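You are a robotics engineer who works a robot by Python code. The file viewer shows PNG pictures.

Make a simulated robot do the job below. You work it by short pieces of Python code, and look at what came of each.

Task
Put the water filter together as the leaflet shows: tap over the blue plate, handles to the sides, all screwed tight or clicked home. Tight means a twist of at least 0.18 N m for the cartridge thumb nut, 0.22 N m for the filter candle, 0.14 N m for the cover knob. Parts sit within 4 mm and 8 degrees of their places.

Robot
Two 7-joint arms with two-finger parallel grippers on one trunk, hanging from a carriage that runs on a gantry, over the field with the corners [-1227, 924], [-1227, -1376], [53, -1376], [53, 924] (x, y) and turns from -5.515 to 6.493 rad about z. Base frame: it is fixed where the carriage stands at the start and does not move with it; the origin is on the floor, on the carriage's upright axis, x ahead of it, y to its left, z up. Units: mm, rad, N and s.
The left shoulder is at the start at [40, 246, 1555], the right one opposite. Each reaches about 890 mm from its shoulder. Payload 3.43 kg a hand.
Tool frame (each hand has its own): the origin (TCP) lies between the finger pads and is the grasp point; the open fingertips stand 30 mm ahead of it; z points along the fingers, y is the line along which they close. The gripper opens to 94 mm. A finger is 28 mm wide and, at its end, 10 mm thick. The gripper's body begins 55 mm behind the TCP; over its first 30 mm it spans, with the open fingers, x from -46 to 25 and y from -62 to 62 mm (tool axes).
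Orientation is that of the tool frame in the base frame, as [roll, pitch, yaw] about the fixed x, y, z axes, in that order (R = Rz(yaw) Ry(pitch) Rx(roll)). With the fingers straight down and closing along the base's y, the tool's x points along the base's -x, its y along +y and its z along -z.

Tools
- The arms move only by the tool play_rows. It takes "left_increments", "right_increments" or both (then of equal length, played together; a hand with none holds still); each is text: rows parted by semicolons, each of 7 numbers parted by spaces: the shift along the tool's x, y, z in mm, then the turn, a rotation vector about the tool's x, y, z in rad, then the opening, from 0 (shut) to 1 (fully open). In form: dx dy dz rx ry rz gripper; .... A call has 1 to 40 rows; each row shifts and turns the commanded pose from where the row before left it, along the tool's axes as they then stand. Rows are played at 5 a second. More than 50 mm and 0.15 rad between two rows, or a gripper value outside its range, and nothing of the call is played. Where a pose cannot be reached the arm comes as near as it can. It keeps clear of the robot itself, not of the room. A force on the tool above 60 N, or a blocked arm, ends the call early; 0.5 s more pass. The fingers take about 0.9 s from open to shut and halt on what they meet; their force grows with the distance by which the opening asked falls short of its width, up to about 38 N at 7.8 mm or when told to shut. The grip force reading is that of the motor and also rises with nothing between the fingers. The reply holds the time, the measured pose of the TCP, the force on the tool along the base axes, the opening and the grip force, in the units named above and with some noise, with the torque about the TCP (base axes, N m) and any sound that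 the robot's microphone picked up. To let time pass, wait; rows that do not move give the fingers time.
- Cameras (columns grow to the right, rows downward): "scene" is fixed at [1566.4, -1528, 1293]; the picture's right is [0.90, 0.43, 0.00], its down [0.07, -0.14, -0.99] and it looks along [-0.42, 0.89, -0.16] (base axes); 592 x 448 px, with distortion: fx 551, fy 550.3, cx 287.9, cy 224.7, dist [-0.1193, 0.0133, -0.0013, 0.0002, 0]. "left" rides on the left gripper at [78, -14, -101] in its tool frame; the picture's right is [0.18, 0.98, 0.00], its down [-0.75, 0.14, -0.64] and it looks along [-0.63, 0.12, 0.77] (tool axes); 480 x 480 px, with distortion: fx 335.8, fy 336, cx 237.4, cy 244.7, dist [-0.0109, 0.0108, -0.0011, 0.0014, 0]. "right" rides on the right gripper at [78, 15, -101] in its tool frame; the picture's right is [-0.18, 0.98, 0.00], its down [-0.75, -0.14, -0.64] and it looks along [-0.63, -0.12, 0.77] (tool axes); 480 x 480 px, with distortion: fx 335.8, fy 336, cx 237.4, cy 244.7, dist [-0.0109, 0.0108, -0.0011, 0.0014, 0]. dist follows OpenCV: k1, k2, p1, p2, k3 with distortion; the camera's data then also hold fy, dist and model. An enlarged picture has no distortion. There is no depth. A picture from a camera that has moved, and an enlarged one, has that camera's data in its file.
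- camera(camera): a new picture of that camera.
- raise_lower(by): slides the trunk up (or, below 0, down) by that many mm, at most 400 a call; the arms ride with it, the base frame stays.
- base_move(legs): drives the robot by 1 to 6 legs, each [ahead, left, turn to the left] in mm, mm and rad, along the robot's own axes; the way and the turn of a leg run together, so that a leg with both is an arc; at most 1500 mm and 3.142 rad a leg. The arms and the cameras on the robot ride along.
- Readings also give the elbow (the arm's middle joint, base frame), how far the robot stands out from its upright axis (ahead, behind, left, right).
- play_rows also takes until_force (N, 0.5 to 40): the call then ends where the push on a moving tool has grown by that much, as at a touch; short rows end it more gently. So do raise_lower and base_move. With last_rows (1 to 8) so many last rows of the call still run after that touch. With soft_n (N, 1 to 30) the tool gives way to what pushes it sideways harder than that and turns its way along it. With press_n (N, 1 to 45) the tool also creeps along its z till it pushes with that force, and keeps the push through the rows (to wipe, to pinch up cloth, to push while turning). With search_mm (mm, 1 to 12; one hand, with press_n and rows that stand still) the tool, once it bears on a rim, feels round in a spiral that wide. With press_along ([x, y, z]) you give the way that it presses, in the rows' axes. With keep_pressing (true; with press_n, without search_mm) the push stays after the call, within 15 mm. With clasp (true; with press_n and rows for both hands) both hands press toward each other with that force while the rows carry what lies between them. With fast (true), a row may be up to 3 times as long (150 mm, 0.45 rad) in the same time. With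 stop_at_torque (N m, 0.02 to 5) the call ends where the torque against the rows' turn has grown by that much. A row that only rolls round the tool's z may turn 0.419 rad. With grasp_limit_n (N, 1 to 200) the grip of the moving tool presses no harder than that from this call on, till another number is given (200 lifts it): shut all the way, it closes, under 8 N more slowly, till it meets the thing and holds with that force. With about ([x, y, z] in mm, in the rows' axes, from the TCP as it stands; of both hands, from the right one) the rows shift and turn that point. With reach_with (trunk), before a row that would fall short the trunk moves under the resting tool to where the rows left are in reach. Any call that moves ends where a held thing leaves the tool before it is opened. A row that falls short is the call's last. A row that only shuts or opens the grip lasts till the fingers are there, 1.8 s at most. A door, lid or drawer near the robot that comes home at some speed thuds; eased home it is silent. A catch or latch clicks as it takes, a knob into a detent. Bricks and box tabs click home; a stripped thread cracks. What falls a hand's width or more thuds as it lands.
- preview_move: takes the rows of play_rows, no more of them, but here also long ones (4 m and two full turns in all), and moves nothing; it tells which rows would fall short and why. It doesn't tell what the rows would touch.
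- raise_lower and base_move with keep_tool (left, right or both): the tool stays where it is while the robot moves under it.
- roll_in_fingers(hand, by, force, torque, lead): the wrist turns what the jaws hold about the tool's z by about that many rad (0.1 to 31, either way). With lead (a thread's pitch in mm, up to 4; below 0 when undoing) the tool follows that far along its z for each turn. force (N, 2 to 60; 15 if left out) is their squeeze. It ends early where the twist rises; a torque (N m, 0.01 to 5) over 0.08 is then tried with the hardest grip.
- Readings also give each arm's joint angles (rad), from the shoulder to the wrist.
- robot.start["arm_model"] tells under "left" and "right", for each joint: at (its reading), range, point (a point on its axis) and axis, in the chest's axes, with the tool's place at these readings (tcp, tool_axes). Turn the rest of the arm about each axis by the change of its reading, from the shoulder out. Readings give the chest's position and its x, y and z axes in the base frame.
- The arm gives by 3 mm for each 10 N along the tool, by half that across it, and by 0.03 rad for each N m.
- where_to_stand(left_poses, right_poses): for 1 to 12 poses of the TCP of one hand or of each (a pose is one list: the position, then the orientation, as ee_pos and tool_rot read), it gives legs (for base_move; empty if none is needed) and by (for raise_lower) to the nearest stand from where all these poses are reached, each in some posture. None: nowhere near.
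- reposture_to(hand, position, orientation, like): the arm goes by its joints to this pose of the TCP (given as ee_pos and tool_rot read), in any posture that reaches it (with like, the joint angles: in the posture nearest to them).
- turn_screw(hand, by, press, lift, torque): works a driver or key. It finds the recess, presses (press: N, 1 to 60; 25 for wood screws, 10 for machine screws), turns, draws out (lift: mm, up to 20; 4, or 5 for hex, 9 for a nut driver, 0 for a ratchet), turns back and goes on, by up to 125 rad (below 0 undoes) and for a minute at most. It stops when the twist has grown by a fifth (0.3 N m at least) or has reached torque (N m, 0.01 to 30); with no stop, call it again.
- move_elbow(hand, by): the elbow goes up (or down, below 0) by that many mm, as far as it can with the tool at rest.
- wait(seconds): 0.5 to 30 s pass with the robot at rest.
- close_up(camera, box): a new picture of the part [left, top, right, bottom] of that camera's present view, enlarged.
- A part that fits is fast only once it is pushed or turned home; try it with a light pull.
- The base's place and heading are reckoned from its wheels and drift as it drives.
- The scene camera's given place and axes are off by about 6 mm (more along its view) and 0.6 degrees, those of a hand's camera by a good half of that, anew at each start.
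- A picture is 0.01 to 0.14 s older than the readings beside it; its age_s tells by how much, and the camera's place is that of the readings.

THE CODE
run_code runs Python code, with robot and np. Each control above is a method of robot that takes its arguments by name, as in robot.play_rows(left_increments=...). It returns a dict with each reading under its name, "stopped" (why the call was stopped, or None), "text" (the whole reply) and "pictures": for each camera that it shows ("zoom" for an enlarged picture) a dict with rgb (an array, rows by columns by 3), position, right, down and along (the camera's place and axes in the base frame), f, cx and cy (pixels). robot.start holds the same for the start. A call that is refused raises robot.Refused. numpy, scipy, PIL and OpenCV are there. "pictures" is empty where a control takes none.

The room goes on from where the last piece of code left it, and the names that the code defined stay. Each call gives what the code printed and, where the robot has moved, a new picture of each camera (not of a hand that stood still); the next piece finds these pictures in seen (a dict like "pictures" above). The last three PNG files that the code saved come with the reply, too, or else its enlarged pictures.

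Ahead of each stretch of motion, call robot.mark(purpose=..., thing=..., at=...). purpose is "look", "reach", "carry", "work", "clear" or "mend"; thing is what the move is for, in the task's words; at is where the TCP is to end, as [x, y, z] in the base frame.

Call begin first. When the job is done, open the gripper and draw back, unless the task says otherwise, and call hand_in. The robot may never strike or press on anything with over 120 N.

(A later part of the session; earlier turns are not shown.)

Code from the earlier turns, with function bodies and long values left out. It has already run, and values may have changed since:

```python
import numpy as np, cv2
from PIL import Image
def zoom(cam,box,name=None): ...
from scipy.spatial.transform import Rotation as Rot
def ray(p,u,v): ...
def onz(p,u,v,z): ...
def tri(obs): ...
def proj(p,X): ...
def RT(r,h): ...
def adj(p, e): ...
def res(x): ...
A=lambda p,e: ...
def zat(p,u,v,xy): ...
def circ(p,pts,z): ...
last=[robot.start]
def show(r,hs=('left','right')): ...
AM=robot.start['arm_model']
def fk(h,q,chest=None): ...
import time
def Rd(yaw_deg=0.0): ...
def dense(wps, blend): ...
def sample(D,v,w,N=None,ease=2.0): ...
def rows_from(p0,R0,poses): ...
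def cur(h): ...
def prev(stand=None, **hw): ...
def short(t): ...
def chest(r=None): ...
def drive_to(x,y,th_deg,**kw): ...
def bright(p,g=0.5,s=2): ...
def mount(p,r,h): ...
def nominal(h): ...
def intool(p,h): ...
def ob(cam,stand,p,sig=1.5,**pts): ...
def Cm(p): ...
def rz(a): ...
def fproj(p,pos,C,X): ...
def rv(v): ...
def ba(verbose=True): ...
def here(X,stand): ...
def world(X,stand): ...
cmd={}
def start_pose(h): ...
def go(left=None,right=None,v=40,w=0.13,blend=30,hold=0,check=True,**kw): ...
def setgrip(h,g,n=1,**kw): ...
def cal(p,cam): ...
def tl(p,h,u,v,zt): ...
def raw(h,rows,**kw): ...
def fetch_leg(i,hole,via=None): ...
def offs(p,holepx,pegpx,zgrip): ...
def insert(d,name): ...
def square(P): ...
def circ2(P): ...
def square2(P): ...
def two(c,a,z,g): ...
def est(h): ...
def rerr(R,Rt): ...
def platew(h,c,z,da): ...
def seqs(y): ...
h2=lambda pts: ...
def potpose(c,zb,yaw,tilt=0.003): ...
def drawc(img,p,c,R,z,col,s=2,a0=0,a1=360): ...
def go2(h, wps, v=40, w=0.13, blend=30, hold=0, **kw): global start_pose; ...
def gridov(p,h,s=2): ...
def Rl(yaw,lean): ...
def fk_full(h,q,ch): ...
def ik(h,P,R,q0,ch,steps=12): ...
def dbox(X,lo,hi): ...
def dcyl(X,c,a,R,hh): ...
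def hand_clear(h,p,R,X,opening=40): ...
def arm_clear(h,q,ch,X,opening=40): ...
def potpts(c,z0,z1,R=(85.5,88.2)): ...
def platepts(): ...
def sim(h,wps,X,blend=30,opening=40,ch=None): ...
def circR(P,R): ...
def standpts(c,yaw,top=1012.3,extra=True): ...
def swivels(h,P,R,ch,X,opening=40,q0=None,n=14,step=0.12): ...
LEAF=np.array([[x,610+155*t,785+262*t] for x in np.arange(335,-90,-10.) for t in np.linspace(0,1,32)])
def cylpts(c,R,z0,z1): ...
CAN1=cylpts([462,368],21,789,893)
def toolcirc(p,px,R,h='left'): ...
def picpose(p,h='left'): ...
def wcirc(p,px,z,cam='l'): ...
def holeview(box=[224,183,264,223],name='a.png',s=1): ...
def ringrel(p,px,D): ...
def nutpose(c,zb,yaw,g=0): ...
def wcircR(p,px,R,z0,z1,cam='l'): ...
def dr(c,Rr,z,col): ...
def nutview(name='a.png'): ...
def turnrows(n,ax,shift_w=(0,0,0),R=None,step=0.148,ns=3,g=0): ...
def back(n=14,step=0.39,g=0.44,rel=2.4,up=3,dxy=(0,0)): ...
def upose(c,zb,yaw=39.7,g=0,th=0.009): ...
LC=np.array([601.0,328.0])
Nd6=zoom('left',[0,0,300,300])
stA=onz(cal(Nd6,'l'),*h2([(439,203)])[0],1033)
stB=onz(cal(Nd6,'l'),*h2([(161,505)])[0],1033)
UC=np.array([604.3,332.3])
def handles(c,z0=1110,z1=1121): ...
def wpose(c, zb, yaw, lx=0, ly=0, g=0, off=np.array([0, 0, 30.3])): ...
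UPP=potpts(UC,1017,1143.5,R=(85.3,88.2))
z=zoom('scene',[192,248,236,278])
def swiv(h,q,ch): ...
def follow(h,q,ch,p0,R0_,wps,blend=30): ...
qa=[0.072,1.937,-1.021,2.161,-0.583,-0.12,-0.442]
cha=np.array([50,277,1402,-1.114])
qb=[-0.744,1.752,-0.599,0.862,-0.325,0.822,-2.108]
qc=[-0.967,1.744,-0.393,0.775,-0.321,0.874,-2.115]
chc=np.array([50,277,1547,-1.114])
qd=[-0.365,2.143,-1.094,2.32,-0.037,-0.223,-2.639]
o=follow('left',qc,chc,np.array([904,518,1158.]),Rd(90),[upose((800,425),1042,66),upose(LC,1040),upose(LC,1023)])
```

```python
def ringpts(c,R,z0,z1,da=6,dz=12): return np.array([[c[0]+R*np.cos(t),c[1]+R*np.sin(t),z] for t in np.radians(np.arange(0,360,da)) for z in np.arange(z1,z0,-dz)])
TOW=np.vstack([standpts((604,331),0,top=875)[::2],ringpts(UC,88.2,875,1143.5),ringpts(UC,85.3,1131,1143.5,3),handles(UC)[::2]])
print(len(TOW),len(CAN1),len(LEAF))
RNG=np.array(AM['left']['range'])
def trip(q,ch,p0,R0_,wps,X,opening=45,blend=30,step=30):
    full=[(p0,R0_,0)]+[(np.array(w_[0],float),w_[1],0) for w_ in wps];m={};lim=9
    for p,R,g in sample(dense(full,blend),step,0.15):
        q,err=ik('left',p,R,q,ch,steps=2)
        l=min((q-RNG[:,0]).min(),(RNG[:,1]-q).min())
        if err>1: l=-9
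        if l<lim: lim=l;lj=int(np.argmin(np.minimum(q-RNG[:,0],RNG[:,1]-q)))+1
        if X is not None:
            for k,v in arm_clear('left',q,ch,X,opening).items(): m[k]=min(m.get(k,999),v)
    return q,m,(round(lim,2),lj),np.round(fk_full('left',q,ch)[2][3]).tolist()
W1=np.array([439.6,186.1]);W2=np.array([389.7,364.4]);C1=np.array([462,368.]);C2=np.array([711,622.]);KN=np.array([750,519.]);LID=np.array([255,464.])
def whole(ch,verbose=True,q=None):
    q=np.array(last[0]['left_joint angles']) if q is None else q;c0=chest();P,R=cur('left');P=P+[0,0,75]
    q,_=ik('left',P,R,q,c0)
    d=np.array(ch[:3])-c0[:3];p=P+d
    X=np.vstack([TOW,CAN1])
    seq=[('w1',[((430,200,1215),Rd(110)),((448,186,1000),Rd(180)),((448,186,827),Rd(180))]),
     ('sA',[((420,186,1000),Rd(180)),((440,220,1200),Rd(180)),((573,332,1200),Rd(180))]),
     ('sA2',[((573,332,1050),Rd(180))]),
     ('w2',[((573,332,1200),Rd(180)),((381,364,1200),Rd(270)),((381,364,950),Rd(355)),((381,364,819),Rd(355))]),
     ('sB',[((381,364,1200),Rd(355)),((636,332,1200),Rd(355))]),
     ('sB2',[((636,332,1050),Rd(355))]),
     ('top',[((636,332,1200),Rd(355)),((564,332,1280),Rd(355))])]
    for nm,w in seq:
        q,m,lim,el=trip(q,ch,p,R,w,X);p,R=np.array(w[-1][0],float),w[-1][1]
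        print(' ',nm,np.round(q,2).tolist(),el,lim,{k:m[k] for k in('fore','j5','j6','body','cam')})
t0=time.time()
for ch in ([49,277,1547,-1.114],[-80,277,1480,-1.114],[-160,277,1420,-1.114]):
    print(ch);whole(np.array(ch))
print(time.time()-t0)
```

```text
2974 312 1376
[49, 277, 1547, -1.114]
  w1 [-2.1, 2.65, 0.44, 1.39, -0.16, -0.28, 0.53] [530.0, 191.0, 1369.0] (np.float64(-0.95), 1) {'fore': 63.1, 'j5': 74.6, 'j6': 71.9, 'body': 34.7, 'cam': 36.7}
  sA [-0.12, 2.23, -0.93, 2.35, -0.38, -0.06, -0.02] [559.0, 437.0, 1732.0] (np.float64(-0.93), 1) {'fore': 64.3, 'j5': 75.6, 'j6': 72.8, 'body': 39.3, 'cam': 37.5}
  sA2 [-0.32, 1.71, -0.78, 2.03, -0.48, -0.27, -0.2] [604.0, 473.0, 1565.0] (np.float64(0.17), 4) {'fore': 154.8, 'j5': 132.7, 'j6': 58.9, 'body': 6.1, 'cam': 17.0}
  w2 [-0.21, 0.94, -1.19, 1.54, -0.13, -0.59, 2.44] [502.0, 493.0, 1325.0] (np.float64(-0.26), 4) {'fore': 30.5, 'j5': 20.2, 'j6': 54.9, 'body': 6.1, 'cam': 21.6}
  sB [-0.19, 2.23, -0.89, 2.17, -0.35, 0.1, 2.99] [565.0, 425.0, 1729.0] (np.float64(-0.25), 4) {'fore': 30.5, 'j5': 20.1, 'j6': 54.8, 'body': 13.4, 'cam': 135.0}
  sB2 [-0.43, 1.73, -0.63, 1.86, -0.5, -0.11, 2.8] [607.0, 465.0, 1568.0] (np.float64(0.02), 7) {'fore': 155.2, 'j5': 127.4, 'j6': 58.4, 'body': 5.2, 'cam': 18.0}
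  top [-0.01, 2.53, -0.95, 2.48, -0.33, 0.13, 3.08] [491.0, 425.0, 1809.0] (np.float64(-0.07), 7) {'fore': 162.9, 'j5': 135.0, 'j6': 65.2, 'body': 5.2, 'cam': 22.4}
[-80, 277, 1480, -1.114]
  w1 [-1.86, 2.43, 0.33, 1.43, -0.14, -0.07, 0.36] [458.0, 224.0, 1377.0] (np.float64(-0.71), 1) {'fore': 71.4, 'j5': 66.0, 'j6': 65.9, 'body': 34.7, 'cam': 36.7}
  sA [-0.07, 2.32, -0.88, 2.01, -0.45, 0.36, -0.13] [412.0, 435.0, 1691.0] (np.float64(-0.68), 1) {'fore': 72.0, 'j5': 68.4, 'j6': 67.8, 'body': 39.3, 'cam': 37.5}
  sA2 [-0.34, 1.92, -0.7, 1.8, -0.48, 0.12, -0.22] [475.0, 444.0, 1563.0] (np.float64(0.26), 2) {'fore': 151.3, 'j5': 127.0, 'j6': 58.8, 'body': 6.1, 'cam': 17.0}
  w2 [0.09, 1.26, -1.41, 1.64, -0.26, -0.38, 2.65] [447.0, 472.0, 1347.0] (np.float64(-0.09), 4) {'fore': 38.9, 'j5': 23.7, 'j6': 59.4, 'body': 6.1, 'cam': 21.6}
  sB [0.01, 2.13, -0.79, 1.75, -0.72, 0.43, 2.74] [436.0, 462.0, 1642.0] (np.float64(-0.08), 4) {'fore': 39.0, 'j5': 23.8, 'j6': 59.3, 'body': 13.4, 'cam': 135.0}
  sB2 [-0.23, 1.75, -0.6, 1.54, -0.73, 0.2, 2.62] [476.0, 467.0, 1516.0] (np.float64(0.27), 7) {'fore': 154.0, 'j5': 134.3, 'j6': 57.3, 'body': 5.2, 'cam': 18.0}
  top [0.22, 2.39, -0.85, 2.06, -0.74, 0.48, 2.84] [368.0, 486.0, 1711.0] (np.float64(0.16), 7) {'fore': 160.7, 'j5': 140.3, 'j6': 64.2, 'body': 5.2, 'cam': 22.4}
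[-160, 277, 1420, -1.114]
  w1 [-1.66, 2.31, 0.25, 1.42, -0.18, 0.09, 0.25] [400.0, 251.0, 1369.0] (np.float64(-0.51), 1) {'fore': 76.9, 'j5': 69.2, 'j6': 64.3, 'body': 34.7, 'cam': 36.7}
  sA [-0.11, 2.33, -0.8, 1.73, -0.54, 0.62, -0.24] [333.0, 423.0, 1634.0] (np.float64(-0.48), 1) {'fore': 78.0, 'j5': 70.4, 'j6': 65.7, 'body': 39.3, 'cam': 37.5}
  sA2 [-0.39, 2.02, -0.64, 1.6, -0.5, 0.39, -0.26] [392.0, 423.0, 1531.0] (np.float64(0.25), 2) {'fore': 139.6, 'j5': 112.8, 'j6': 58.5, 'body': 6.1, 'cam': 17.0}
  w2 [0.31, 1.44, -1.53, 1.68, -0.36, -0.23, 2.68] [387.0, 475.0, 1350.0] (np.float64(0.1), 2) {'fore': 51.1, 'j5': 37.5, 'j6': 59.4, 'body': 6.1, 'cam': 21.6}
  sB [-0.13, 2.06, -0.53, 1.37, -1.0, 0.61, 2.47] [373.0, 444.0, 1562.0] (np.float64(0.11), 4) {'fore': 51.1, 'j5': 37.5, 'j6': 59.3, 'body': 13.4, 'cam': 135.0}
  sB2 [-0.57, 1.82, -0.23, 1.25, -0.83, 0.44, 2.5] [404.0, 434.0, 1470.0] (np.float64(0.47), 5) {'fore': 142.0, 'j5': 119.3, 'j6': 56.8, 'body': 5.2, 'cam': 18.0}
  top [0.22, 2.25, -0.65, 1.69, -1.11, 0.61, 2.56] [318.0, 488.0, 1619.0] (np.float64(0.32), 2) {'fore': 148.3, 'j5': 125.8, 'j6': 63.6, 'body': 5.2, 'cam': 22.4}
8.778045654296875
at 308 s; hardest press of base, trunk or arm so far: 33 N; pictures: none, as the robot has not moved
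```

```python
_m=AM['left'];_P=np.array(_m['point']);_A=np.array(_m['axis']);_A/=np.linalg.norm(_A,axis=1)[:,None];_at=np.array(_m['at']);_T=np.array(_m['tool_axes']).T;_tcp=np.array(_m['tcp'])
_K=[np.array([[0,-a[2],a[1]],[a[2],0,-a[0]],[-a[1],a[0],0]]) for a in _A];_K2=[k@k for k in _K];I3=np.eye(3)
def fkf(q):
    R=I3;t=np.zeros(3);pts=np.empty((7,3));axs=np.empty((7,3));s=np.sin(q-_at);c=1-np.cos(q-_at)
    for i in range(7):
        pts[i]=R@_P[i]+t;axs[i]=R@_A[i];Ri=I3+s[i]*_K[i]+c[i]*_K2[i];t=t+R@(_P[i]-Ri@_P[i]);R=R@Ri
    return R@_tcp+t,R@_T,pts,axs
def ikf(q,P,Rt,n=3):
    for _ in range(n):
        p,R,pts,axs=fkf(q);d=p-pts
        J=np.empty((6,7));J[0]=(axs[:,1]*d[:,2]-axs[:,2]*d[:,1])/300;J[1]=(axs[:,2]*d[:,0]-axs[:,0]*d[:,2])/300;J[2]=(axs[:,0]*d[:,1]-axs[:,1]*d[:,0])/300;J[3:]=axs.T
        E=Rt@R.T;e=np.r_[(P-p)/300,0.5*(E[2,1]-E[1,2]),0.5*(E[0,2]-E[2,0]),0.5*(E[1,0]-E[0,1])]
        q=q+J.T@np.linalg.solve(J@J.T+1e-4*np.eye(6),e)
    return q,np.linalg.norm(e[:3])*300,pts
def RL(yaw,lx=0,ly=0): return rv(np.radians([-ly,lx,0]))@Rd(yaw)
SEQ=[('w1',[((448,186,1000),Rd(180)),((448,186,827),Rd(180))]),
 ('sA',[((420,186,1000),Rd(180)),((440,220,1200),Rd(180)),((573,332,1200),Rd(180)),((573,332,1050),Rd(180))]),
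 ('w2',[((573,332,1200),Rd(180)),((381,364,1200),Rd(270)),((381,364,950),Rd(355)),((381,364,819),Rd(355))]),
 ('sB',[((381,364,1200),Rd(355)),((636,332,1200),Rd(355)),((636,332,1050),Rd(355))]),
 ('c1',[((636,332,1200),Rd(355)),((400,368,1200),Rd(350)),((420,368,980),RL(350,-13)),((460,368,901),RL(350,-13))]),
 ('pA',[((420,368,930),RL(350,-13)),((420,368,1275),RL(350,-13)),((562,332,1275),RL(350,-13)),((562,332,1140),RL(350,-13))]),
 ('rA',[((564,332,1140),Rd(250)),((564,332,1140),Rd(150)),((564,332,1140),Rd(50)),((564,332,1200),Rd(50))]),
 ('c2',[((711,622,1180),Rd(130)),((711,622,897),Rd(180))]),
 ('pB',[((711,622,1100),Rd(180)),((690,500,1275),Rd(270)),((644,332,1275),Rd(350)),((644,332,1140),Rd(350))]),
 ('rB',[((644,332,1140),Rd(250)),((644,332,1140),Rd(150)),((644,332,1140),Rd(50)),((644,332,1200),Rd(50))]),
 ('lid',[((400,400,1200),Rd(130)),((255,464,1000),Rd(180)),((255,464,846),Rd(180))]),
 ('pL',[((255,464,1000),Rd(180)),((380,420,1220),Rd(180)),((604,332,1220),Rd(180)),((604,332,1180),Rd(180))]),
 ('kn',[((604,332,1230),Rd(180)),((750,519,1200),Rd(180)),((750,519,828),Rd(180))]),
 ('pK',[((750,519,1220),Rd(270)),((604,332,1220),Rd(350)),((604,332,1190),Rd(350))])]
def samples(seq,p,R):
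    out=[]
    for nm,w in seq:
        S_=sample(dense([(p,R,0)]+[(np.array(x[0],float),x[1],0) for x in w],30),45,0.3);out.append((nm,[(s[0],s[1]) for s in S_]));p,R=np.array(w[-1][0],float),w[-1][1]
    return out
SM=samples(SEQ,np.array([440,200,1200.]),Rd(120))
def evalstand(ch,SM=SM,q=None,full=False):
    q=np.array(last[0]['left_joint angles']) if q is None else q
    C=rz(ch[3]).T;c=np.array(ch[:3]);p0,R0_,_,_=fkf(q);p1=C@(SM[0][1][0][0]-c);R1_=C@SM[0][1][0][1]
    w=Rot.from_matrix(R1_@R0_.T).as_rotvec()
    for s in np.linspace(0,1,12)[1:]: q,e,_=ikf(q,p0+s*(p1-p0),rv(w*s)@R0_)
    out={}
    for nm,S_ in SM:
        lim=9;lj=0;cl=999
        for p,R in S_:
            q,e,pts=ikf(q,C@(p-c),C@R)
            mm=np.minimum(q-RNG[:,0],RNG[:,1]-q);mm[3]=min(mm[3],q[3]-0.55);l=mm[:6].min()
            if e>3:l=-9
            if l<lim:lim=l;lj=int(mm[:6].argmin())+1
            W=pts@C+c;F=W[3]+np.linspace(0,1,6)[:,None]*(W[4]-W[3])
            dr_=np.maximum(np.linalg.norm(F[:,:2]-UC,axis=1)-88,0);dz_=np.maximum(F[:,2]-1143,0);cl=min(cl,np.hypot(dr_,dz_).min()-46)
        out[nm]=(round(float(lim),2),lj,round(float(cl)),round(float(q[6]),2))
    return out
t0=time.time();RES=[]
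for hd in (-50,-30,-10):
  for sx in (120,200):
    for sy in (380,460):
      for cz in (1400,1470):
        h_=np.radians(hd);cxy=np.array([sx,sy])-rz(h_)[:2,:2]@[40,246.2]
        if cxy[0]>53: continue
        o=evalstand([*cxy,cz,h_]);bad={k:v[:3] for k,v in o.items() if v[0]<0.05 or v[2]<30}
        print(hd,sx,sy,cz,cxy.round(),bad)
print(time.time()-t0)
```

```text
-50 120 380 1400 [-94. 252.] {'w1': (-0.45, 1, 67), 'sA': (-0.42, 1, 68), 'w2': (-0.03, 4, 64), 'sB': (-0.02, 4, 64), 'c1': (-0.1, 5, 43), 'pA': (-0.17, 5, 51), 'rA': (-0.47, 5, 211), 'c2': (-9.0, 1, 102), 'pB': (-9.0, 1, 57), 'rB': (-1.8, 4, 51), 'lid': (-2.82, 4, 73), 'pL': (-2.85, 4, 75), 'kn': (-9.0, 1, 8), 'pK': (-9.0, 1, 35)}
-50 120 380 1470 [-94. 252.] {'w1': (-0.71, 1, 70), 'sA': (-0.68, 1, 71), 'w2': (0.03, 4, 67), 'sB': (-0.31, 5, 67), 'c1': (-0.33, 5, 46), 'pA': (-0.03, 4, 54), 'c2': (-9.0, 1, 66), 'pB': (-19.22, 5, 216), 'rB': (-18.96, 5, 219), 'lid': (-18.96, 5, 224), 'pL': (-17.66, 5, 221), 'kn': (-17.04, 5, 61), 'pK': (-175.04, 4, 42)}
-50 120 460 1400 [-94. 332.] {'w1': (-0.51, 1, 69), 'sA': (-0.48, 1, 70), 'w2': (-0.54, 1, 62), 'sB': (-0.51, 1, 62), 'c1': (-0.22, 1, 42), 'pA': (-0.2, 5, 50), 'rA': (-0.08, 2, 209), 'c2': (-0.83, 1, 126), 'pB': (-0.74, 1, 128), 'rB': (-0.08, 2, 201), 'lid': (-0.13, 4, 201), 'pL': (-0.22, 2, 202), 'kn': (-9.0, 1, 57), 'pK': (-14.06, 5, 29)}
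-50 120 460 1470 [-94. 332.] {'w1': (-0.76, 1, 73), 'sA': (-0.72, 1, 74), 'w2': (-0.79, 1, 67), 'sB': (-0.76, 1, 67), 'c1': (-0.49, 1, 43), 'pA': (-0.48, 1, 50), 'rA': (-0.12, 2, 213), 'c2': (-9.0, 1, 136), 'pB': (-9.0, 1, 138), 'rB': (-0.18, 2, 206), 'lid': (-0.82, 1, 152), 'pL': (-0.79, 1, 157), 'kn': (-9.0, 1, -40), 'pK': (-9.0, 4, -42)}
-50 200 380 1400 [-14. 252.] {'w1': (-0.44, 1, 56), 'sA': (-0.41, 1, 58), 'w2': (-0.29, 4, 53), 'sB': (-0.28, 4, 52), 'c1': (-0.23, 4, 30), 'pA': (-0.32, 4, 37), 'rA': (-0.12, 2, 214), 'c2': (-0.11, 2, 138), 'rB': (-0.17, 2, 210), 'lid': (-0.31, 4, 193), 'pL': (-0.5, 2, 195), 'kn': (-0.95, 1, 28), 'pK': (-0.86, 1, 32)}
-50 200 380 1470 [-14. 252.] {'w1': (-0.7, 1, 55), 'sA': (-0.67, 1, 56), 'w2': (-0.21, 4, 56), 'sB': (-9.0, 5, 55), 'c1': (-9.0, 5, 36), 'pA': (-0.29, 4, 43), 'c2': (-9.0, 4, 98), 'pB': (-9.0, 4, 109), 'rB': (-0.08, 5, 219), 'lid': (-0.47, 5, 225), 'pL': (-0.64, 5, 236), 'kn': (-9.0, 1, 23), 'pK': (-9.0, 1, 48)}
-50 200 460 1400 [-14. 332.] {'w1': (-0.49, 1, 51), 'sA': (-0.46, 1, 57), 'w2': (-0.62, 1, 27), 'sB': (-0.59, 1, 32), 'c1': (-0.31, 1, 25), 'pA': (-0.3, 1, 34), 'pB': (-0.13, 5, 161), 'rB': (-0.08, 2, 209), 'lid': (-0.9, 1, 114), 'pL': (-9.0, 4, 120), 'kn': (-0.88, 1, 45), 'pK': (-0.83, 1, 51)}
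-50 200 460 1470 [-14. 332.] {'w1': (-0.73, 1, 53), 'sA': (-0.7, 1, 57), 'w2': (-0.85, 1, 37), 'sB': (-0.82, 1, 40), 'c1': (-0.57, 1, 26), 'pA': (-0.56, 1, 34), 'c2': (0.01, 4, 160), 'rB': (-0.26, 2, 213), 'lid': (-0.95, 1, 96), 'pL': (-0.92, 1, 99), 'kn': (-9.0, 1, 53), 'pK': (-9.0, 1, 38)}
-30 120 380 1400 [-38. 187.] {'w1': (-0.5, 1, 60), 'sA': (-0.47, 1, 62), 'w2': (-0.56, 1, 66), 'sB': (-0.53, 1, 66), 'c1': (-0.26, 1, 43), 'pA': (-0.24, 1, 51), 'rA': (-0.22, 2, 210), 'c2': (-9.0, 1, 96), 'pB': (-9.0, 1, 105), 'rB': (-0.31, 2, 203), 'lid': (-0.31, 2, 222), 'pL': (-0.45, 2, 219), 'kn': (-9.0, 1, 15), 'pK': (-9.0, 1, 28)}
-30 120 380 1470 [-38. 187.] {'w1': (-0.73, 1, 63), 'sA': (-0.71, 1, 63), 'w2': (-0.81, 1, 68), 'sB': (-0.78, 1, 68), 'c1': (-0.53, 1, 44), 'pA': (-0.51, 1, 52), 'rA': (-0.18, 2, 214), 'c2': (-9.0, 1, 129), 'pB': (-34.41, 4, 82), 'rB': (-34.37, 4, 79), 'lid': (-34.23, 4, 107), 'pL': (-34.15, 4, 103), 'kn': (-35.11, 4, 16), 'pK': (-35.4, 4, 45)}
-30 120 460 1400 [-38. 267.] {'w1': (-0.56, 1, 59), 'sA': (-0.53, 1, 63), 'w2': (-0.62, 1, 65), 'sB': (-0.59, 1, 65), 'c1': (-0.38, 1, 39), 'pA': (-0.37, 1, 48), 'rA': (-0.21, 2, 210), 'c2': (-0.72, 1, 117), 'pB': (-0.66, 1, 121), 'rB': (-0.25, 2, 202), 'lid': (-0.6, 1, 179), 'pL': (-0.56, 1, 182), 'kn': (-9.0, 1, 41), 'pK': (-9.0, 1, 17)}
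-30 120 460 1470 [-38. 267.] {'w1': (-0.79, 1, 66), 'sA': (-0.76, 1, 67), 'w2': (-0.87, 1, 65), 'sB': (-0.85, 1, 65), 'c1': (-0.66, 1, 39), 'pA': (-0.65, 1, 47), 'rA': (-0.12, 1, 214), 'c2': (-9.0, 1, 118), 'pB': (-9.0, 1, 85), 'rB': (-1.73, 4, 83), 'lid': (-2.71, 4, 113), 'pL': (-2.76, 4, 108), 'kn': (-9.0, 1, 35), 'pK': (-24.62, 5, 50)}
-30 200 380 1400 [ 42. 187.] {'w1': (-0.48, 1, 43), 'sA': (-0.46, 1, 49), 'w2': (-0.65, 1, 41), 'sB': (-0.62, 1, 43), 'c1': (-0.34, 1, 28), 'pA': (-0.34, 4, 36), 'c2': (-0.5, 1, 130), 'pB': (-0.44, 1, 134), 'rB': (0.04, 2, 212), 'lid': (-0.32, 4, 225), 'pL': (-0.36, 4, 233), 'kn': (-0.79, 1, 23), 'pK': (-0.73, 1, 29)}
-30 200 380 1470 [ 42. 187.] {'w1': (-0.73, 1, 40), 'sA': (-0.7, 1, 45), 'w2': (-0.88, 1, 46), 'sB': (-0.85, 1, 46), 'c1': (-0.6, 1, 30), 'pA': (-0.59, 1, 38), 'c2': (-0.9, 1, 121), 'pB': (-0.84, 1, 126), 'rB': (-0.04, 2, 215), 'lid': (-0.2, 4, 224), 'pL': (-0.26, 4, 234), 'kn': (-9.0, 1, 1), 'pK': (-9.0, 1, 35)}
-30 200 460 1400 [ 42. 267.] {'w1': (-0.53, 1, 38), 'sA': (-0.51, 1, 44), 'w2': (-0.65, 1, 33), 'sB': (-0.63, 1, 37), 'c1': (-0.4, 1, 24), 'pA': (-0.4, 1, 32), 'rA': (-0.04, 2, 214), 'c2': (-0.39, 1, 148), 'pB': (-0.34, 1, 149), 'rB': (-0.18, 2, 210), 'lid': (-0.81, 1, 140), 'pL': (-0.78, 1, 145), 'kn': (-0.69, 1, 46), 'pK': (-0.64, 1, 51)}
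-30 200 460 1470 [ 42. 267.] {'w1': (-0.77, 1, 39), 'sA': (-0.75, 1, 44), 'w2': (-0.91, 1, 46), 'sB': (-0.89, 1, 45), 'c1': (-0.69, 1, 24), 'pA': (-0.69, 1, 31), 'rA': (-0.09, 1, 215), 'c2': (-0.77, 1, 143), 'pB': (-0.72, 1, 146), 'rB': (-0.13, 1, 214), 'lid': (-0.98, 1, 143), 'pL': (-0.95, 1, 147), 'kn': (-9.0, 1, 27), 'pK': (-9.0, 1, 45)}
-10 120 380 1400 [ 38. 144.] {'w1': (-0.55, 1, 50), 'sA': (-0.52, 1, 55), 'w2': (-0.63, 1, 65), 'sB': (-0.6, 1, 65), 'c1': (-0.4, 1, 43), 'pA': (-0.39, 1, 51), 'rA': (-0.36, 2, 210), 'c2': (-9.0, 1, 102), 'pB': (-9.0, 1, 102), 'rB': (-0.62, 2, 203), 'lid': (-0.62, 2, 185), 'pL': (-0.5, 2, 188), 'kn': (-9.0, 1, -46), 'pK': (-74.48, 4, 108)}
-10 120 380 1470 [ 38. 144.] {'w1': (-0.78, 1, 55), 'sA': (-0.76, 1, 56), 'w2': (-0.89, 1, 67), 'sB': (-0.86, 1, 67), 'c1': (-0.7, 1, 46), 'pA': (-0.69, 1, 54), 'rA': (-0.2, 2, 214), 'c2': (-9.0, 1, 120), 'pB': (-99.55, 4, 74), 'rB': (-99.43, 4, 72), 'lid': (-100.5, 4, 129), 'pL': (-100.57, 4, 109), 'kn': (-99.66, 4, 9), 'pK': (-84.5, 6, 97)}
-10 120 460 1400 [ 38. 224.] {'w1': (-0.62, 2, 50), 'sA': (-0.61, 2, 54), 'w2': (-0.71, 1, 61), 'sB': (-0.69, 1, 61), 'c1': (-0.53, 1, 37), 'pA': (-0.52, 1, 45), 'rA': (-0.37, 2, 210), 'c2': (-0.71, 1, 110), 'pB': (-0.66, 1, 114), 'rB': (-0.42, 2, 204), 'lid': (-0.6, 1, 195), 'pL': (-0.57, 1, 195), 'kn': (-9.0, 1, -16), 'pK': (-9.0, 1, 40)}
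-10 120 460 1470 [ 38. 224.] {'w1': (-0.84, 1, 61), 'sA': (-0.81, 1, 62), 'w2': (-0.94, 1, 62), 'sB': (-0.92, 1, 62), 'c1': (-0.78, 1, 38), 'pA': (-0.78, 1, 46), 'rA': (-0.32, 1, 215), 'c2': (-9.0, 1, 120), 'pB': (-9.0, 1, 107), 'rB': (-1.19, 2, 206), 'lid': (-1.59, 2, 177), 'pL': (-1.57, 2, 177), 'kn': (-9.0, 1, 32), 'pK': (-9.0, 1, 45)}
6.413048982620239
at 308 s; hardest press of base, trunk or arm so far: 33 N; pictures: none, as the robot has not moved
```

```python
LO=RNG[:,0]+0.08;HI=RNG[:,1]-0.05;LO[6]=-9;HI[6]=9
def ikf(q,P,Rt,n=4):
    for _ in range(n):
        p,R,pts,axs=fkf(q);d=p-pts
        J=np.empty((6,7));J[0]=(axs[:,1]*d[:,2]-axs[:,2]*d[:,1])/300;J[1]=(axs[:,2]*d[:,0]-axs[:,0]*d[:,2])/300;J[2]=(axs[:,0]*d[:,1]-axs[:,1]*d[:,0])/300;J[3:]=axs.T
        E=Rt@R.T;e=np.r_[(P-p)/300,0.5*(E[2,1]-E[1,2]),0.5*(E[0,2]-E[2,0]),0.5*(E[1,0]-E[0,1])]
        dq=J.T@np.linalg.solve(J@J.T+1e-4*np.eye(6),e);qn=q+dq;bad=(qn<LO)|(qn>HI)
        if bad.any():
            fx=np.where(bad,np.clip(qn,LO,HI)-q,0);J2=J*(~bad);dq=fx+J2.T@np.linalg.solve(J2@J2.T+1e-4*np.eye(6),e-J@fx)
        s=np.abs(dq).max()
        if s>0.5:dq*=0.5/s
        q=np.clip(q+dq,LO,HI)
    return q,np.linalg.norm(e[:3])*300+np.linalg.norm(e[3:])*100,pts
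t0=time.time();RES=[]
for hd in (-64,-80,-95):
  for sx in (130,190,250):
    for sy in (300,380,460):
      for cz in (1360,1420,1480):
        h_=np.radians(hd);cxy=np.array([sx,sy])-rz(h_)[:2,:2]@[40,246.2]
        if cxy[0]>53: continue
        o=evalstand([*cxy,cz,h_]);bad={k:v[:3] for k,v in o.items() if v[0]<-1 or v[2]<30}
        RES.append((len(bad),hd,sx,sy,cz,cxy.round(),bad,o))
for r_ in sorted(RES,key=lambda x:x[0])[:25]: print(*r_[:7],sum(v[0]<0.09 for v in r_[7].values()))
print(time.time()-t0)
```

```text
6 -95 130 300 1480 [-112.  361.] {'w2': (-9.0, 4, 62), 'pA': (-9.0, 4, 49), 'c2': (-9.0, 5, 200), 'pB': (-9.0, 4, 52), 'kn': (-9.0, 5, 147), 'pK': (-9.0, 4, 148)} 13
7 -95 130 460 1480 [-112.  521.] {'pA': (-9.0, 4, 51), 'c2': (-9.0, 4, 142), 'pB': (-9.0, 4, 144), 'lid': (-9.0, 2, 103), 'pL': (-9.0, 2, 110), 'kn': (-9.0, 3, 8), 'pK': (-9.0, 4, 44)} 9
8 -64 130 300 1480 [-109.  228.] {'w1': (-9.0, 1, 22), 'w2': (-9.0, 4, 63), 'pA': (-9.0, 4, 57), 'c2': (-9.0, 3, 136), 'pB': (-9.0, 3, 133), 'pL': (-9.0, 2, 155), 'kn': (-9.0, 1, -38), 'pK': (-9.0, 4, 23)} 11
8 -64 250 380 1480 [ 11. 308.] {'w1': (-9.0, 2, 110), 'sA': (-9.0, 2, 110), 'w2': (-9.0, 4, 10), 'sB': (-9.0, 4, 15), 'c1': (-9.0, 4, 19), 'pA': (-9.0, 2, 26), 'lid': (-9.0, 4, 158), 'pL': (-9.0, 2, 179)} 12
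8 -80 130 300 1480 [-119.  297.] {'w2': (-9.0, 2, 72), 'sB': (-9.0, 2, 72), 'pA': (-9.0, 4, 53), 'c2': (-9.0, 4, 226), 'pB': (-9.0, 4, 215), 'pL': (-9.0, 4, 166), 'kn': (-9.0, 3, 78), 'pK': (-9.0, 4, 18)} 12
8 -80 190 460 1360 [-59. 457.] {'w1': (-9.0, 1, 50), 'sA': (-9.0, 1, 54), 'w2': (-9.0, 2, 31), 'sB': (-9.0, 4, 36), 'c1': (-9.0, 4, 25), 'pA': (-9.0, 4, 33), 'lid': (-9.0, 2, 93), 'pL': (-9.0, 4, 93)} 13
8 -80 190 460 1420 [-59. 457.] {'w1': (-9.0, 2, 83), 'sA': (-9.0, 1, 85), 'w2': (-9.0, 2, 33), 'sB': (-9.0, 4, 38), 'c1': (-9.0, 4, 27), 'pA': (-9.0, 4, 34), 'lid': (-9.0, 2, 130), 'pL': (-9.0, 4, 131)} 12
8 -80 250 460 1480 [  1. 457.] {'w1': (-9.0, 2, 108), 'sA': (-9.0, 1, 109), 'w2': (-9.0, 4, 18), 'sB': (-9.0, 4, 22), 'c1': (-9.0, 4, 19), 'pA': (-9.0, 4, 27), 'lid': (-9.0, 4, 141), 'pL': (-9.0, 2, 142)} 12
9 -64 250 380 1420 [ 11. 308.] {'w1': (-9.0, 4, 68), 'sA': (-9.0, 2, 67), 'w2': (-9.0, 4, 21), 'sB': (-9.0, 2, 24), 'c1': (-9.0, 4, 71), 'pA': (-9.0, 2, 74), 'lid': (-9.0, 4, 73), 'pL': (-9.0, 4, 78), 'kn': (-9.0, 2, 53)} 13
9 -80 130 380 1480 [-119.  377.] {'w1': (-9.0, 5, 37), 'w2': (-9.0, 4, 60), 'pA': (-9.0, 4, 50), 'c2': (-9.0, 3, 65), 'pB': (-9.0, 4, 91), 'lid': (-9.0, 2, 107), 'pL': (-9.0, 2, 112), 'kn': (-9.0, 3, 35), 'pK': (-9.0, 4, 5)} 11
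9 -80 250 380 1480 [  1. 377.] {'w1': (-9.0, 4, 1), 'sA': (-9.0, 4, 6), 'w2': (-9.0, 4, 43), 'sB': (-9.0, 2, 63), 'c1': (-9.0, 4, 49), 'pA': (-9.0, 2, 55), 'lid': (-9.0, 4, 93), 'pL': (-9.0, 2, 97), 'kn': (-9.0, 4, 43)} 12
9 -95 250 380 1480 [  8. 441.] {'sA': (-9.0, 4, 53), 'w2': (-9.0, 2, 36), 'sB': (-9.0, 2, 47), 'c1': (-9.0, 2, 46), 'pA': (-9.0, 2, 51), 'lid': (-9.0, 2, 50), 'pL': (-9.0, 4, 52), 'kn': (-9.0, 2, 35), 'pK': (-9.0, 2, 41)} 14
10 -64 130 380 1360 [-109.  308.] {'w1': (-9.0, 1, 42), 'sA': (-9.0, 1, 47), 'w2': (-9.0, 2, 63), 'sB': (-9.0, 4, 64), 'c1': (-9.0, 4, 41), 'pA': (-9.0, 4, 49), 'lid': (-9.0, 2, 167), 'pL': (-9.0, 4, 150), 'kn': (-9.0, 2, 62), 'pK': (-9.0, 1, 61)} 14
10 -64 130 460 1360 [-109.  388.] {'w1': (-9.0, 2, 68), 'sA': (-9.0, 2, 72), 'w2': (-9.0, 4, 61), 'sB': (-9.0, 4, 61), 'c1': (-9.0, 4, 36), 'pA': (-9.0, 4, 45), 'lid': (-9.0, 2, 155), 'pL': (-9.0, 2, 156), 'kn': (-9.0, 1, 75), 'pK': (-9.0, 1, 73)} 14
10 -64 190 380 1360 [-49. 308.] {'w1': (-9.0, 2, 63), 'sA': (-9.0, 2, 67), 'w2': (-9.0, 2, 43), 'sB': (-9.0, 4, 45), 'c1': (-9.0, 4, 30), 'pA': (-9.0, 4, 38), 'lid': (-9.0, 2, 154), 'pL': (-9.0, 2, 162), 'kn': (0.08, 5, 23), 'pK': (0.08, 5, 29)} 14
10 -64 190 380 1420 [-49. 308.] {'w1': (-9.0, 2, 85), 'sA': (-9.0, 2, 87), 'w2': (-9.0, 2, 35), 'sB': (-9.0, 4, 40), 'c1': (-9.0, 4, 31), 'pA': (-9.0, 4, 38), 'lid': (-9.0, 2, 133), 'pL': (-9.0, 4, 117), 'kn': (-9.0, 2, 84), 'pK': (-9.0, 1, 83)} 13
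10 -64 190 380 1480 [-49. 308.] {'w1': (-9.0, 2, 108), 'sA': (-9.0, 1, 109), 'w2': (-9.0, 4, 39), 'sB': (-9.0, 4, 41), 'c1': (-9.0, 4, 31), 'pA': (-9.0, 4, 38), 'lid': (-9.0, 4, 128), 'pL': (-9.0, 2, 128), 'kn': (-9.0, 4, -13), 'pK': (-9.0, 4, 3)} 12
10 -64 190 460 1420 [-49. 388.] {'w1': (-9.0, 2, 71), 'sA': (-9.0, 2, 71), 'w2': (-9.0, 4, 25), 'sB': (-9.0, 4, 46), 'c1': (-9.0, 5, 26), 'pA': (-9.0, 4, 34), 'lid': (-9.0, 2, 130), 'pL': (-9.0, 2, 136), 'kn': (-0.33, 4, 15), 'pK': (-9.0, 4, 15)} 12
10 -64 250 300 1420 [ 11. 228.] {'w1': (-9.0, 4, 23), 'sA': (-9.0, 4, 27), 'w2': (-9.0, 4, 16), 'sB': (-9.0, 2, 21), 'c1': (-9.0, 4, 37), 'pA': (-9.0, 2, 45), 'lid': (-9.0, 2, 79), 'pL': (-9.0, 2, 84), 'kn': (-9.0, 2, 12), 'pK': (-9.0, 2, 22)} 13
10 -64 250 460 1360 [ 11. 388.] {'w1': (-9.0, 2, 37), 'sA': (-9.0, 2, 43), 'w2': (-9.0, 4, -8), 'sB': (-9.0, 1, -7), 'c1': (-9.0, 4, 6), 'pA': (-9.0, 1, 15), 'lid': (-9.0, 2, 44), 'pL': (-9.0, 2, -24), 'kn': (-9.0, 4, -5), 'pK': (-9.0, 6, 1)} 12
10 -64 250 460 1420 [ 11. 388.] {'w1': (-9.0, 2, 57), 'sA': (-9.0, 2, 56), 'w2': (-9.0, 4, 36), 'sB': (-9.0, 4, 35), 'c1': (-9.0, 4, 11), 'pA': (-9.0, 4, 18), 'rA': (-9.0, 4, 189), 'lid': (-9.0, 2, 84), 'pL': (-9.0, 2, 92), 'kn': (-9.0, 1, 83)} 12
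10 -64 250 460 1480 [ 11. 388.] {'w1': (-9.0, 2, 112), 'sA': (-9.0, 2, 113), 'w2': (-9.0, 4, 40), 'sB': (-9.0, 4, 40), 'c1': (-9.0, 4, 18), 'pA': (-9.0, 4, 24), 'lid': (-9.0, 4, 82), 'pL': (-9.0, 4, 87), 'kn': (-9.0, 1, 26), 'pK': (-9.0, 4, 37)} 12
10 -80 130 300 1420 [-119.  297.] {'w2': (-9.0, 2, 56), 'sB': (-9.0, 2, 57), 'c1': (-9.0, 2, 42), 'pA': (-9.0, 4, 50), 'c2': (-9.0, 3, 108), 'pB': (-9.0, 4, 115), 'lid': (-9.0, 2, 117), 'pL': (-9.0, 2, 127), 'kn': (-9.0, 4, 36), 'pK': (-9.0, 3, 34)} 13
10 -80 130 460 1360 [-119.  457.] {'w1': (-9.0, 1, 70), 'sA': (-9.0, 1, 73), 'w2': (-9.0, 4, 60), 'sB': (-9.0, 4, 60), 'c1': (-9.0, 4, 39), 'pA': (-9.0, 4, 48), 'lid': (-9.0, 2, 144), 'pL': (-9.0, 4, 149), 'kn': (-9.0, 4, 29), 'pK': (-9.0, 4, 41)} 14
10 -80 130 460 1480 [-119.  457.] {'w1': (-9.0, 1, 127), 'sA': (-9.0, 1, 128), 'pA': (-9.0, 4, 48), 'c2': (-9.0, 4, 123), 'pB': (-9.0, 4, 117), 'rB': (-9.0, 4, 173), 'lid': (-9.0, 4, -46), 'pL': (-9.0, 4, -46), 'kn': (-9.0, 4, -46), 'pK': (-9.0, 4, 14)} 12
37.87644839286804
at 308 s; hardest press of base, trunk or arm so far: 33 N; pictures: none, as the robot has not moved
```

```python
OFF=np.array([-8.5,0,30.3])
def wp(c,zb,yaw,lx=0,ly=0,g=0): return wpose(c,zb,yaw,lx,ly,g,OFF)
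for yaw in range(20,181,20):
    P_,R_,_=wp(W2,789,yaw);print(yaw,hand_clear('left',P_,R_,np.vstack([TOW,CAN1]),50))
def prev2(stand,wps,lift=(0,0,75)):
    # lift here, ride to 'stand', then the waypoints
    c=chest();p0,R0_=cur('left');Cz=rz(c[3]-stand[3])
    w=[(p0+np.array(lift),R0_,1)]+[(Cz@(np.array(x[0],float)-stand[:3])+c[:3],Cz@x[1],1) for x in wps]
    return robot.preview_move(left_increments=rows_from(p0,R0_,w))['text']
sa=UC+[-40,0];sb=UC+[40,0]
S1_=[wp(W2,1170,60),wp(W2,900,60),wp(W2,789,60),wp(W2,1000,60),wp(W2,1170,120),wp(sa,1170,180),wp(sa,1020,180),wp(sa,1170,180),wp((440,220),1170,270),wp(W1,900,355),wp(W1,797,355),wp(W1,1170,355),wp(sb,1170,355),wp(sb,1020,355)]
for st_ in ([-100,277,1547,-1.114],[-160,277,1547,-1.114],[-100,200,1547,-1.114],[-120,360,1547,-1.57],[-120,300,1547,-1.57],[-100,277,1500,-1.114]):
    print(st_,prev2(np.array(st_),S1_))
```

```text
20 {'body': np.float64(10.857165697323053), 'cam': np.float64(126.27172706980107), 'fing': np.float64(42.99008697241912)}
40 {'body': np.float64(11.788470221091604), 'cam': np.float64(116.1970357174204), 'fing': np.float64(31.518085819117317)}
60 {'body': np.float64(6.041708291739063), 'cam': np.float64(102.60722383132006), 'fing': np.float64(18.414123627523207)}
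80 {'body': np.float64(1.8955042899253343), 'cam': np.float64(86.1594031164709), 'fing': np.float64(11.17792209701999)}
100 {'body': np.float64(2.90664532245696), 'cam': np.float64(67.57325017533526), 'fing': np.float64(10.40664532245696)}
120 {'body': np.float64(0.0), 'cam': np.float64(48.71142097843367), 'fing': np.float64(5.727194345192201)}
140 {'body': np.float64(0.0), 'cam': np.float64(21.01987057278658), 'fing': np.float64(11.120543805813128)}
160 {'body': np.float64(12.288415306922111), 'cam': np.float64(13.851824991064888), 'fing': np.float64(23.28841530692211)}
180 {'body': np.float64(17.80000000000001), 'cam': np.float64(18.062189854196017), 'fing': np.float64(33.43981557132856)}
[-100, 277, 1547, -1.114] left hand would fall short: row 13, 15 (row 13: joint 5, 7 at its end (1 is at the shoulder); short by 72.0 mm and 0.0 rad; another posture of the arm reaches the last pose; with reach_with the robot looks for a place from which the rows are in reach)
[-160, 277, 1547, -1.114] every row is in reach
[-100, 200, 1547, -1.114] every row is in reach
[-120, 360, 1547, -1.57] left hand would fall short: row 13, 14, 15 (row 13: joint 1, 5, 7 at its end (1 is at the shoulder); short by 34.0 mm and 0.0 rad; another posture of the arm reaches the last pose; with reach_with the robot looks for a place from which the rows are in reach)
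[-120, 300, 1547, -1.57] left hand would fall short: row 13, 14, 15 (row 13: joint 1, 5 at its end (1 is at the shoulder); short by 60.0 mm and 0.0 rad; another posture of the arm reaches the last pose; with reach_with the robot looks for a place from which the rows are in reach)
[-100, 277, 1500, -1.114] left hand would fall short: row 13, 14 (row 13: joint 5, 7 at its end (1 is at the shoulder); short by 118.0 mm and 0.0 rad; another posture of the arm reaches the last pose; with reach_with the robot looks for a place from which the rows are in reach)
at 308 s; hardest press of base, trunk or arm so far: 33 N; pictures: scene
```

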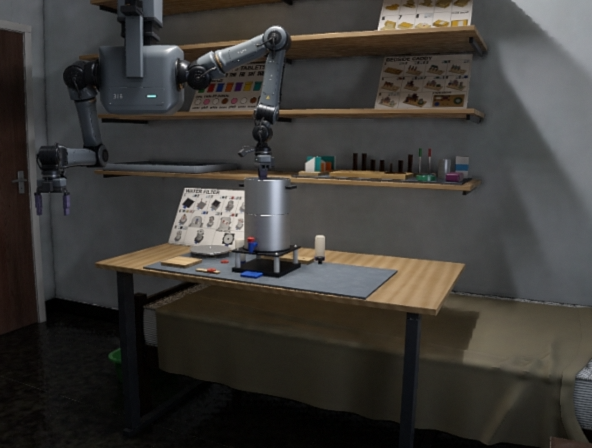

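```python
ST1=np.array([-160,277,1547,-1.114])
Xc=TOW
for yaw in (270,315,350):
  for ln in (10,13,16):
    for az in (180,160,140):
        R_=RL(yaw,ln*np.cos(np.radians(az)),ln*np.sin(np.radians(az)))
        if abs(R_[2,1])>0.03: continue
        P_=np.array([*C1,880])-R_@[0,0,20];w6=P_-R_[:,2]*190;w5=P_-R_[:,2]*265
        print(yaw,ln,az,{k:round(v) for k,v in hand_clear('left',P_,R_,Xc,60).items()},round(np.linalg.norm(Xc-w6,axis=1).min()-55),round(np.linalg.norm(Xc-w5,axis=1).min()-55))
S2_=[wp(W2,1170,60),wp((440,220),1170,200),wp(W1,900,355),wp(W1,797,355),wp(W1,1170,355),wp(sb,1170,355),wp(sb,1020,355),wp(sb,1170,355),((400,368,1200),Rd(350)),((420,378,980),RL(340,-12,4)),((460,368,901),RL(340,-12,4)),((420,378,930),RL(340,-12,4)),((420,378,1275),RL(300,-6,10)),((562,332,1275),RL(270,0,13)),((562,332,1140),RL(270,0,13))]
print(prev2(ST1,S2_))
```

```text
315 10 140 {'body': 22, 'cam': 141, 'fing': 7} 16 39
315 13 140 {'body': 26, 'cam': 147, 'fing': 8} 26 50
315 16 140 {'body': 31, 'cam': 153, 'fing': 9} 37 62
every row is in reach
at 308 s; hardest press of base, trunk or arm so far: 33 N; pictures: scene
```

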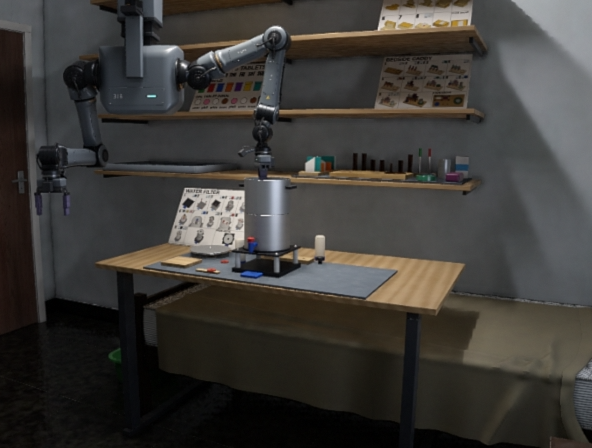

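```python
P,R=est('left')
robot.mark(purpose='clear',thing='upper pot',at=list(map(float,P+[0,0,72])))
r=setgrip('left',0.28);cmd.pop('left',None)
r=go(left=[(P+[0,0,72],Rd(39.7),0.3)],v=25)
Ne0=robot.camera(camera='left')['pictures']['left'];Image.fromarray(np.array(bright(Ne0,0.8,2))).save('a.png')
Ne1=zoom('left',[0,0,260,260]);Image.fromarray(np.array(bright(Ne1,0.9,2))).save('b.png')
Lk7=zoom('scene',[228,164,304,284]);Image.fromarray(np.array(bright(Lk7,0.8,2))).save('c.png')
```

```text
t 310.1 stopped: None
left pos [546.7, 398.9, 1125.8] rot [-3.135, 0.0, -2.443] F [0.3, 0.9, 0.1] T [0.0, 0.0, 0.0] open 25.8 grip 0.1
   q [-0.379, 2.08, -1.086, 2.278, -0.045, -0.237, -2.658] elbow [593.3, 425.4, 1673.0]
  | left joints allow a turn about the tool's z of: [0.349, -5.76]
  | hardest press of base, trunk or arm so far: 33 N
rows 5
t 311.8 stopped: None
left pos [548.4, 397.4, 1193.4] rot [-3.134, 0.003, -2.454] F [-0.2, 0.5, -0.2] T [0.01, 0.03, -0.01] open 32.7 grip 0.1
   q [-0.297, 2.325, -1.175, 2.41, 0.007, -0.131, -2.642] elbow [557.6, 403.1, 1747.7]
  | left joints allow a turn about the tool's z of: [0.349, -5.76]
  | hardest press of base, trunk or arm so far: 33 N
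at 312 s; hardest press of base, trunk or arm so far: 33 N; pictures: scene, left, a.png, b.png, c.png
```

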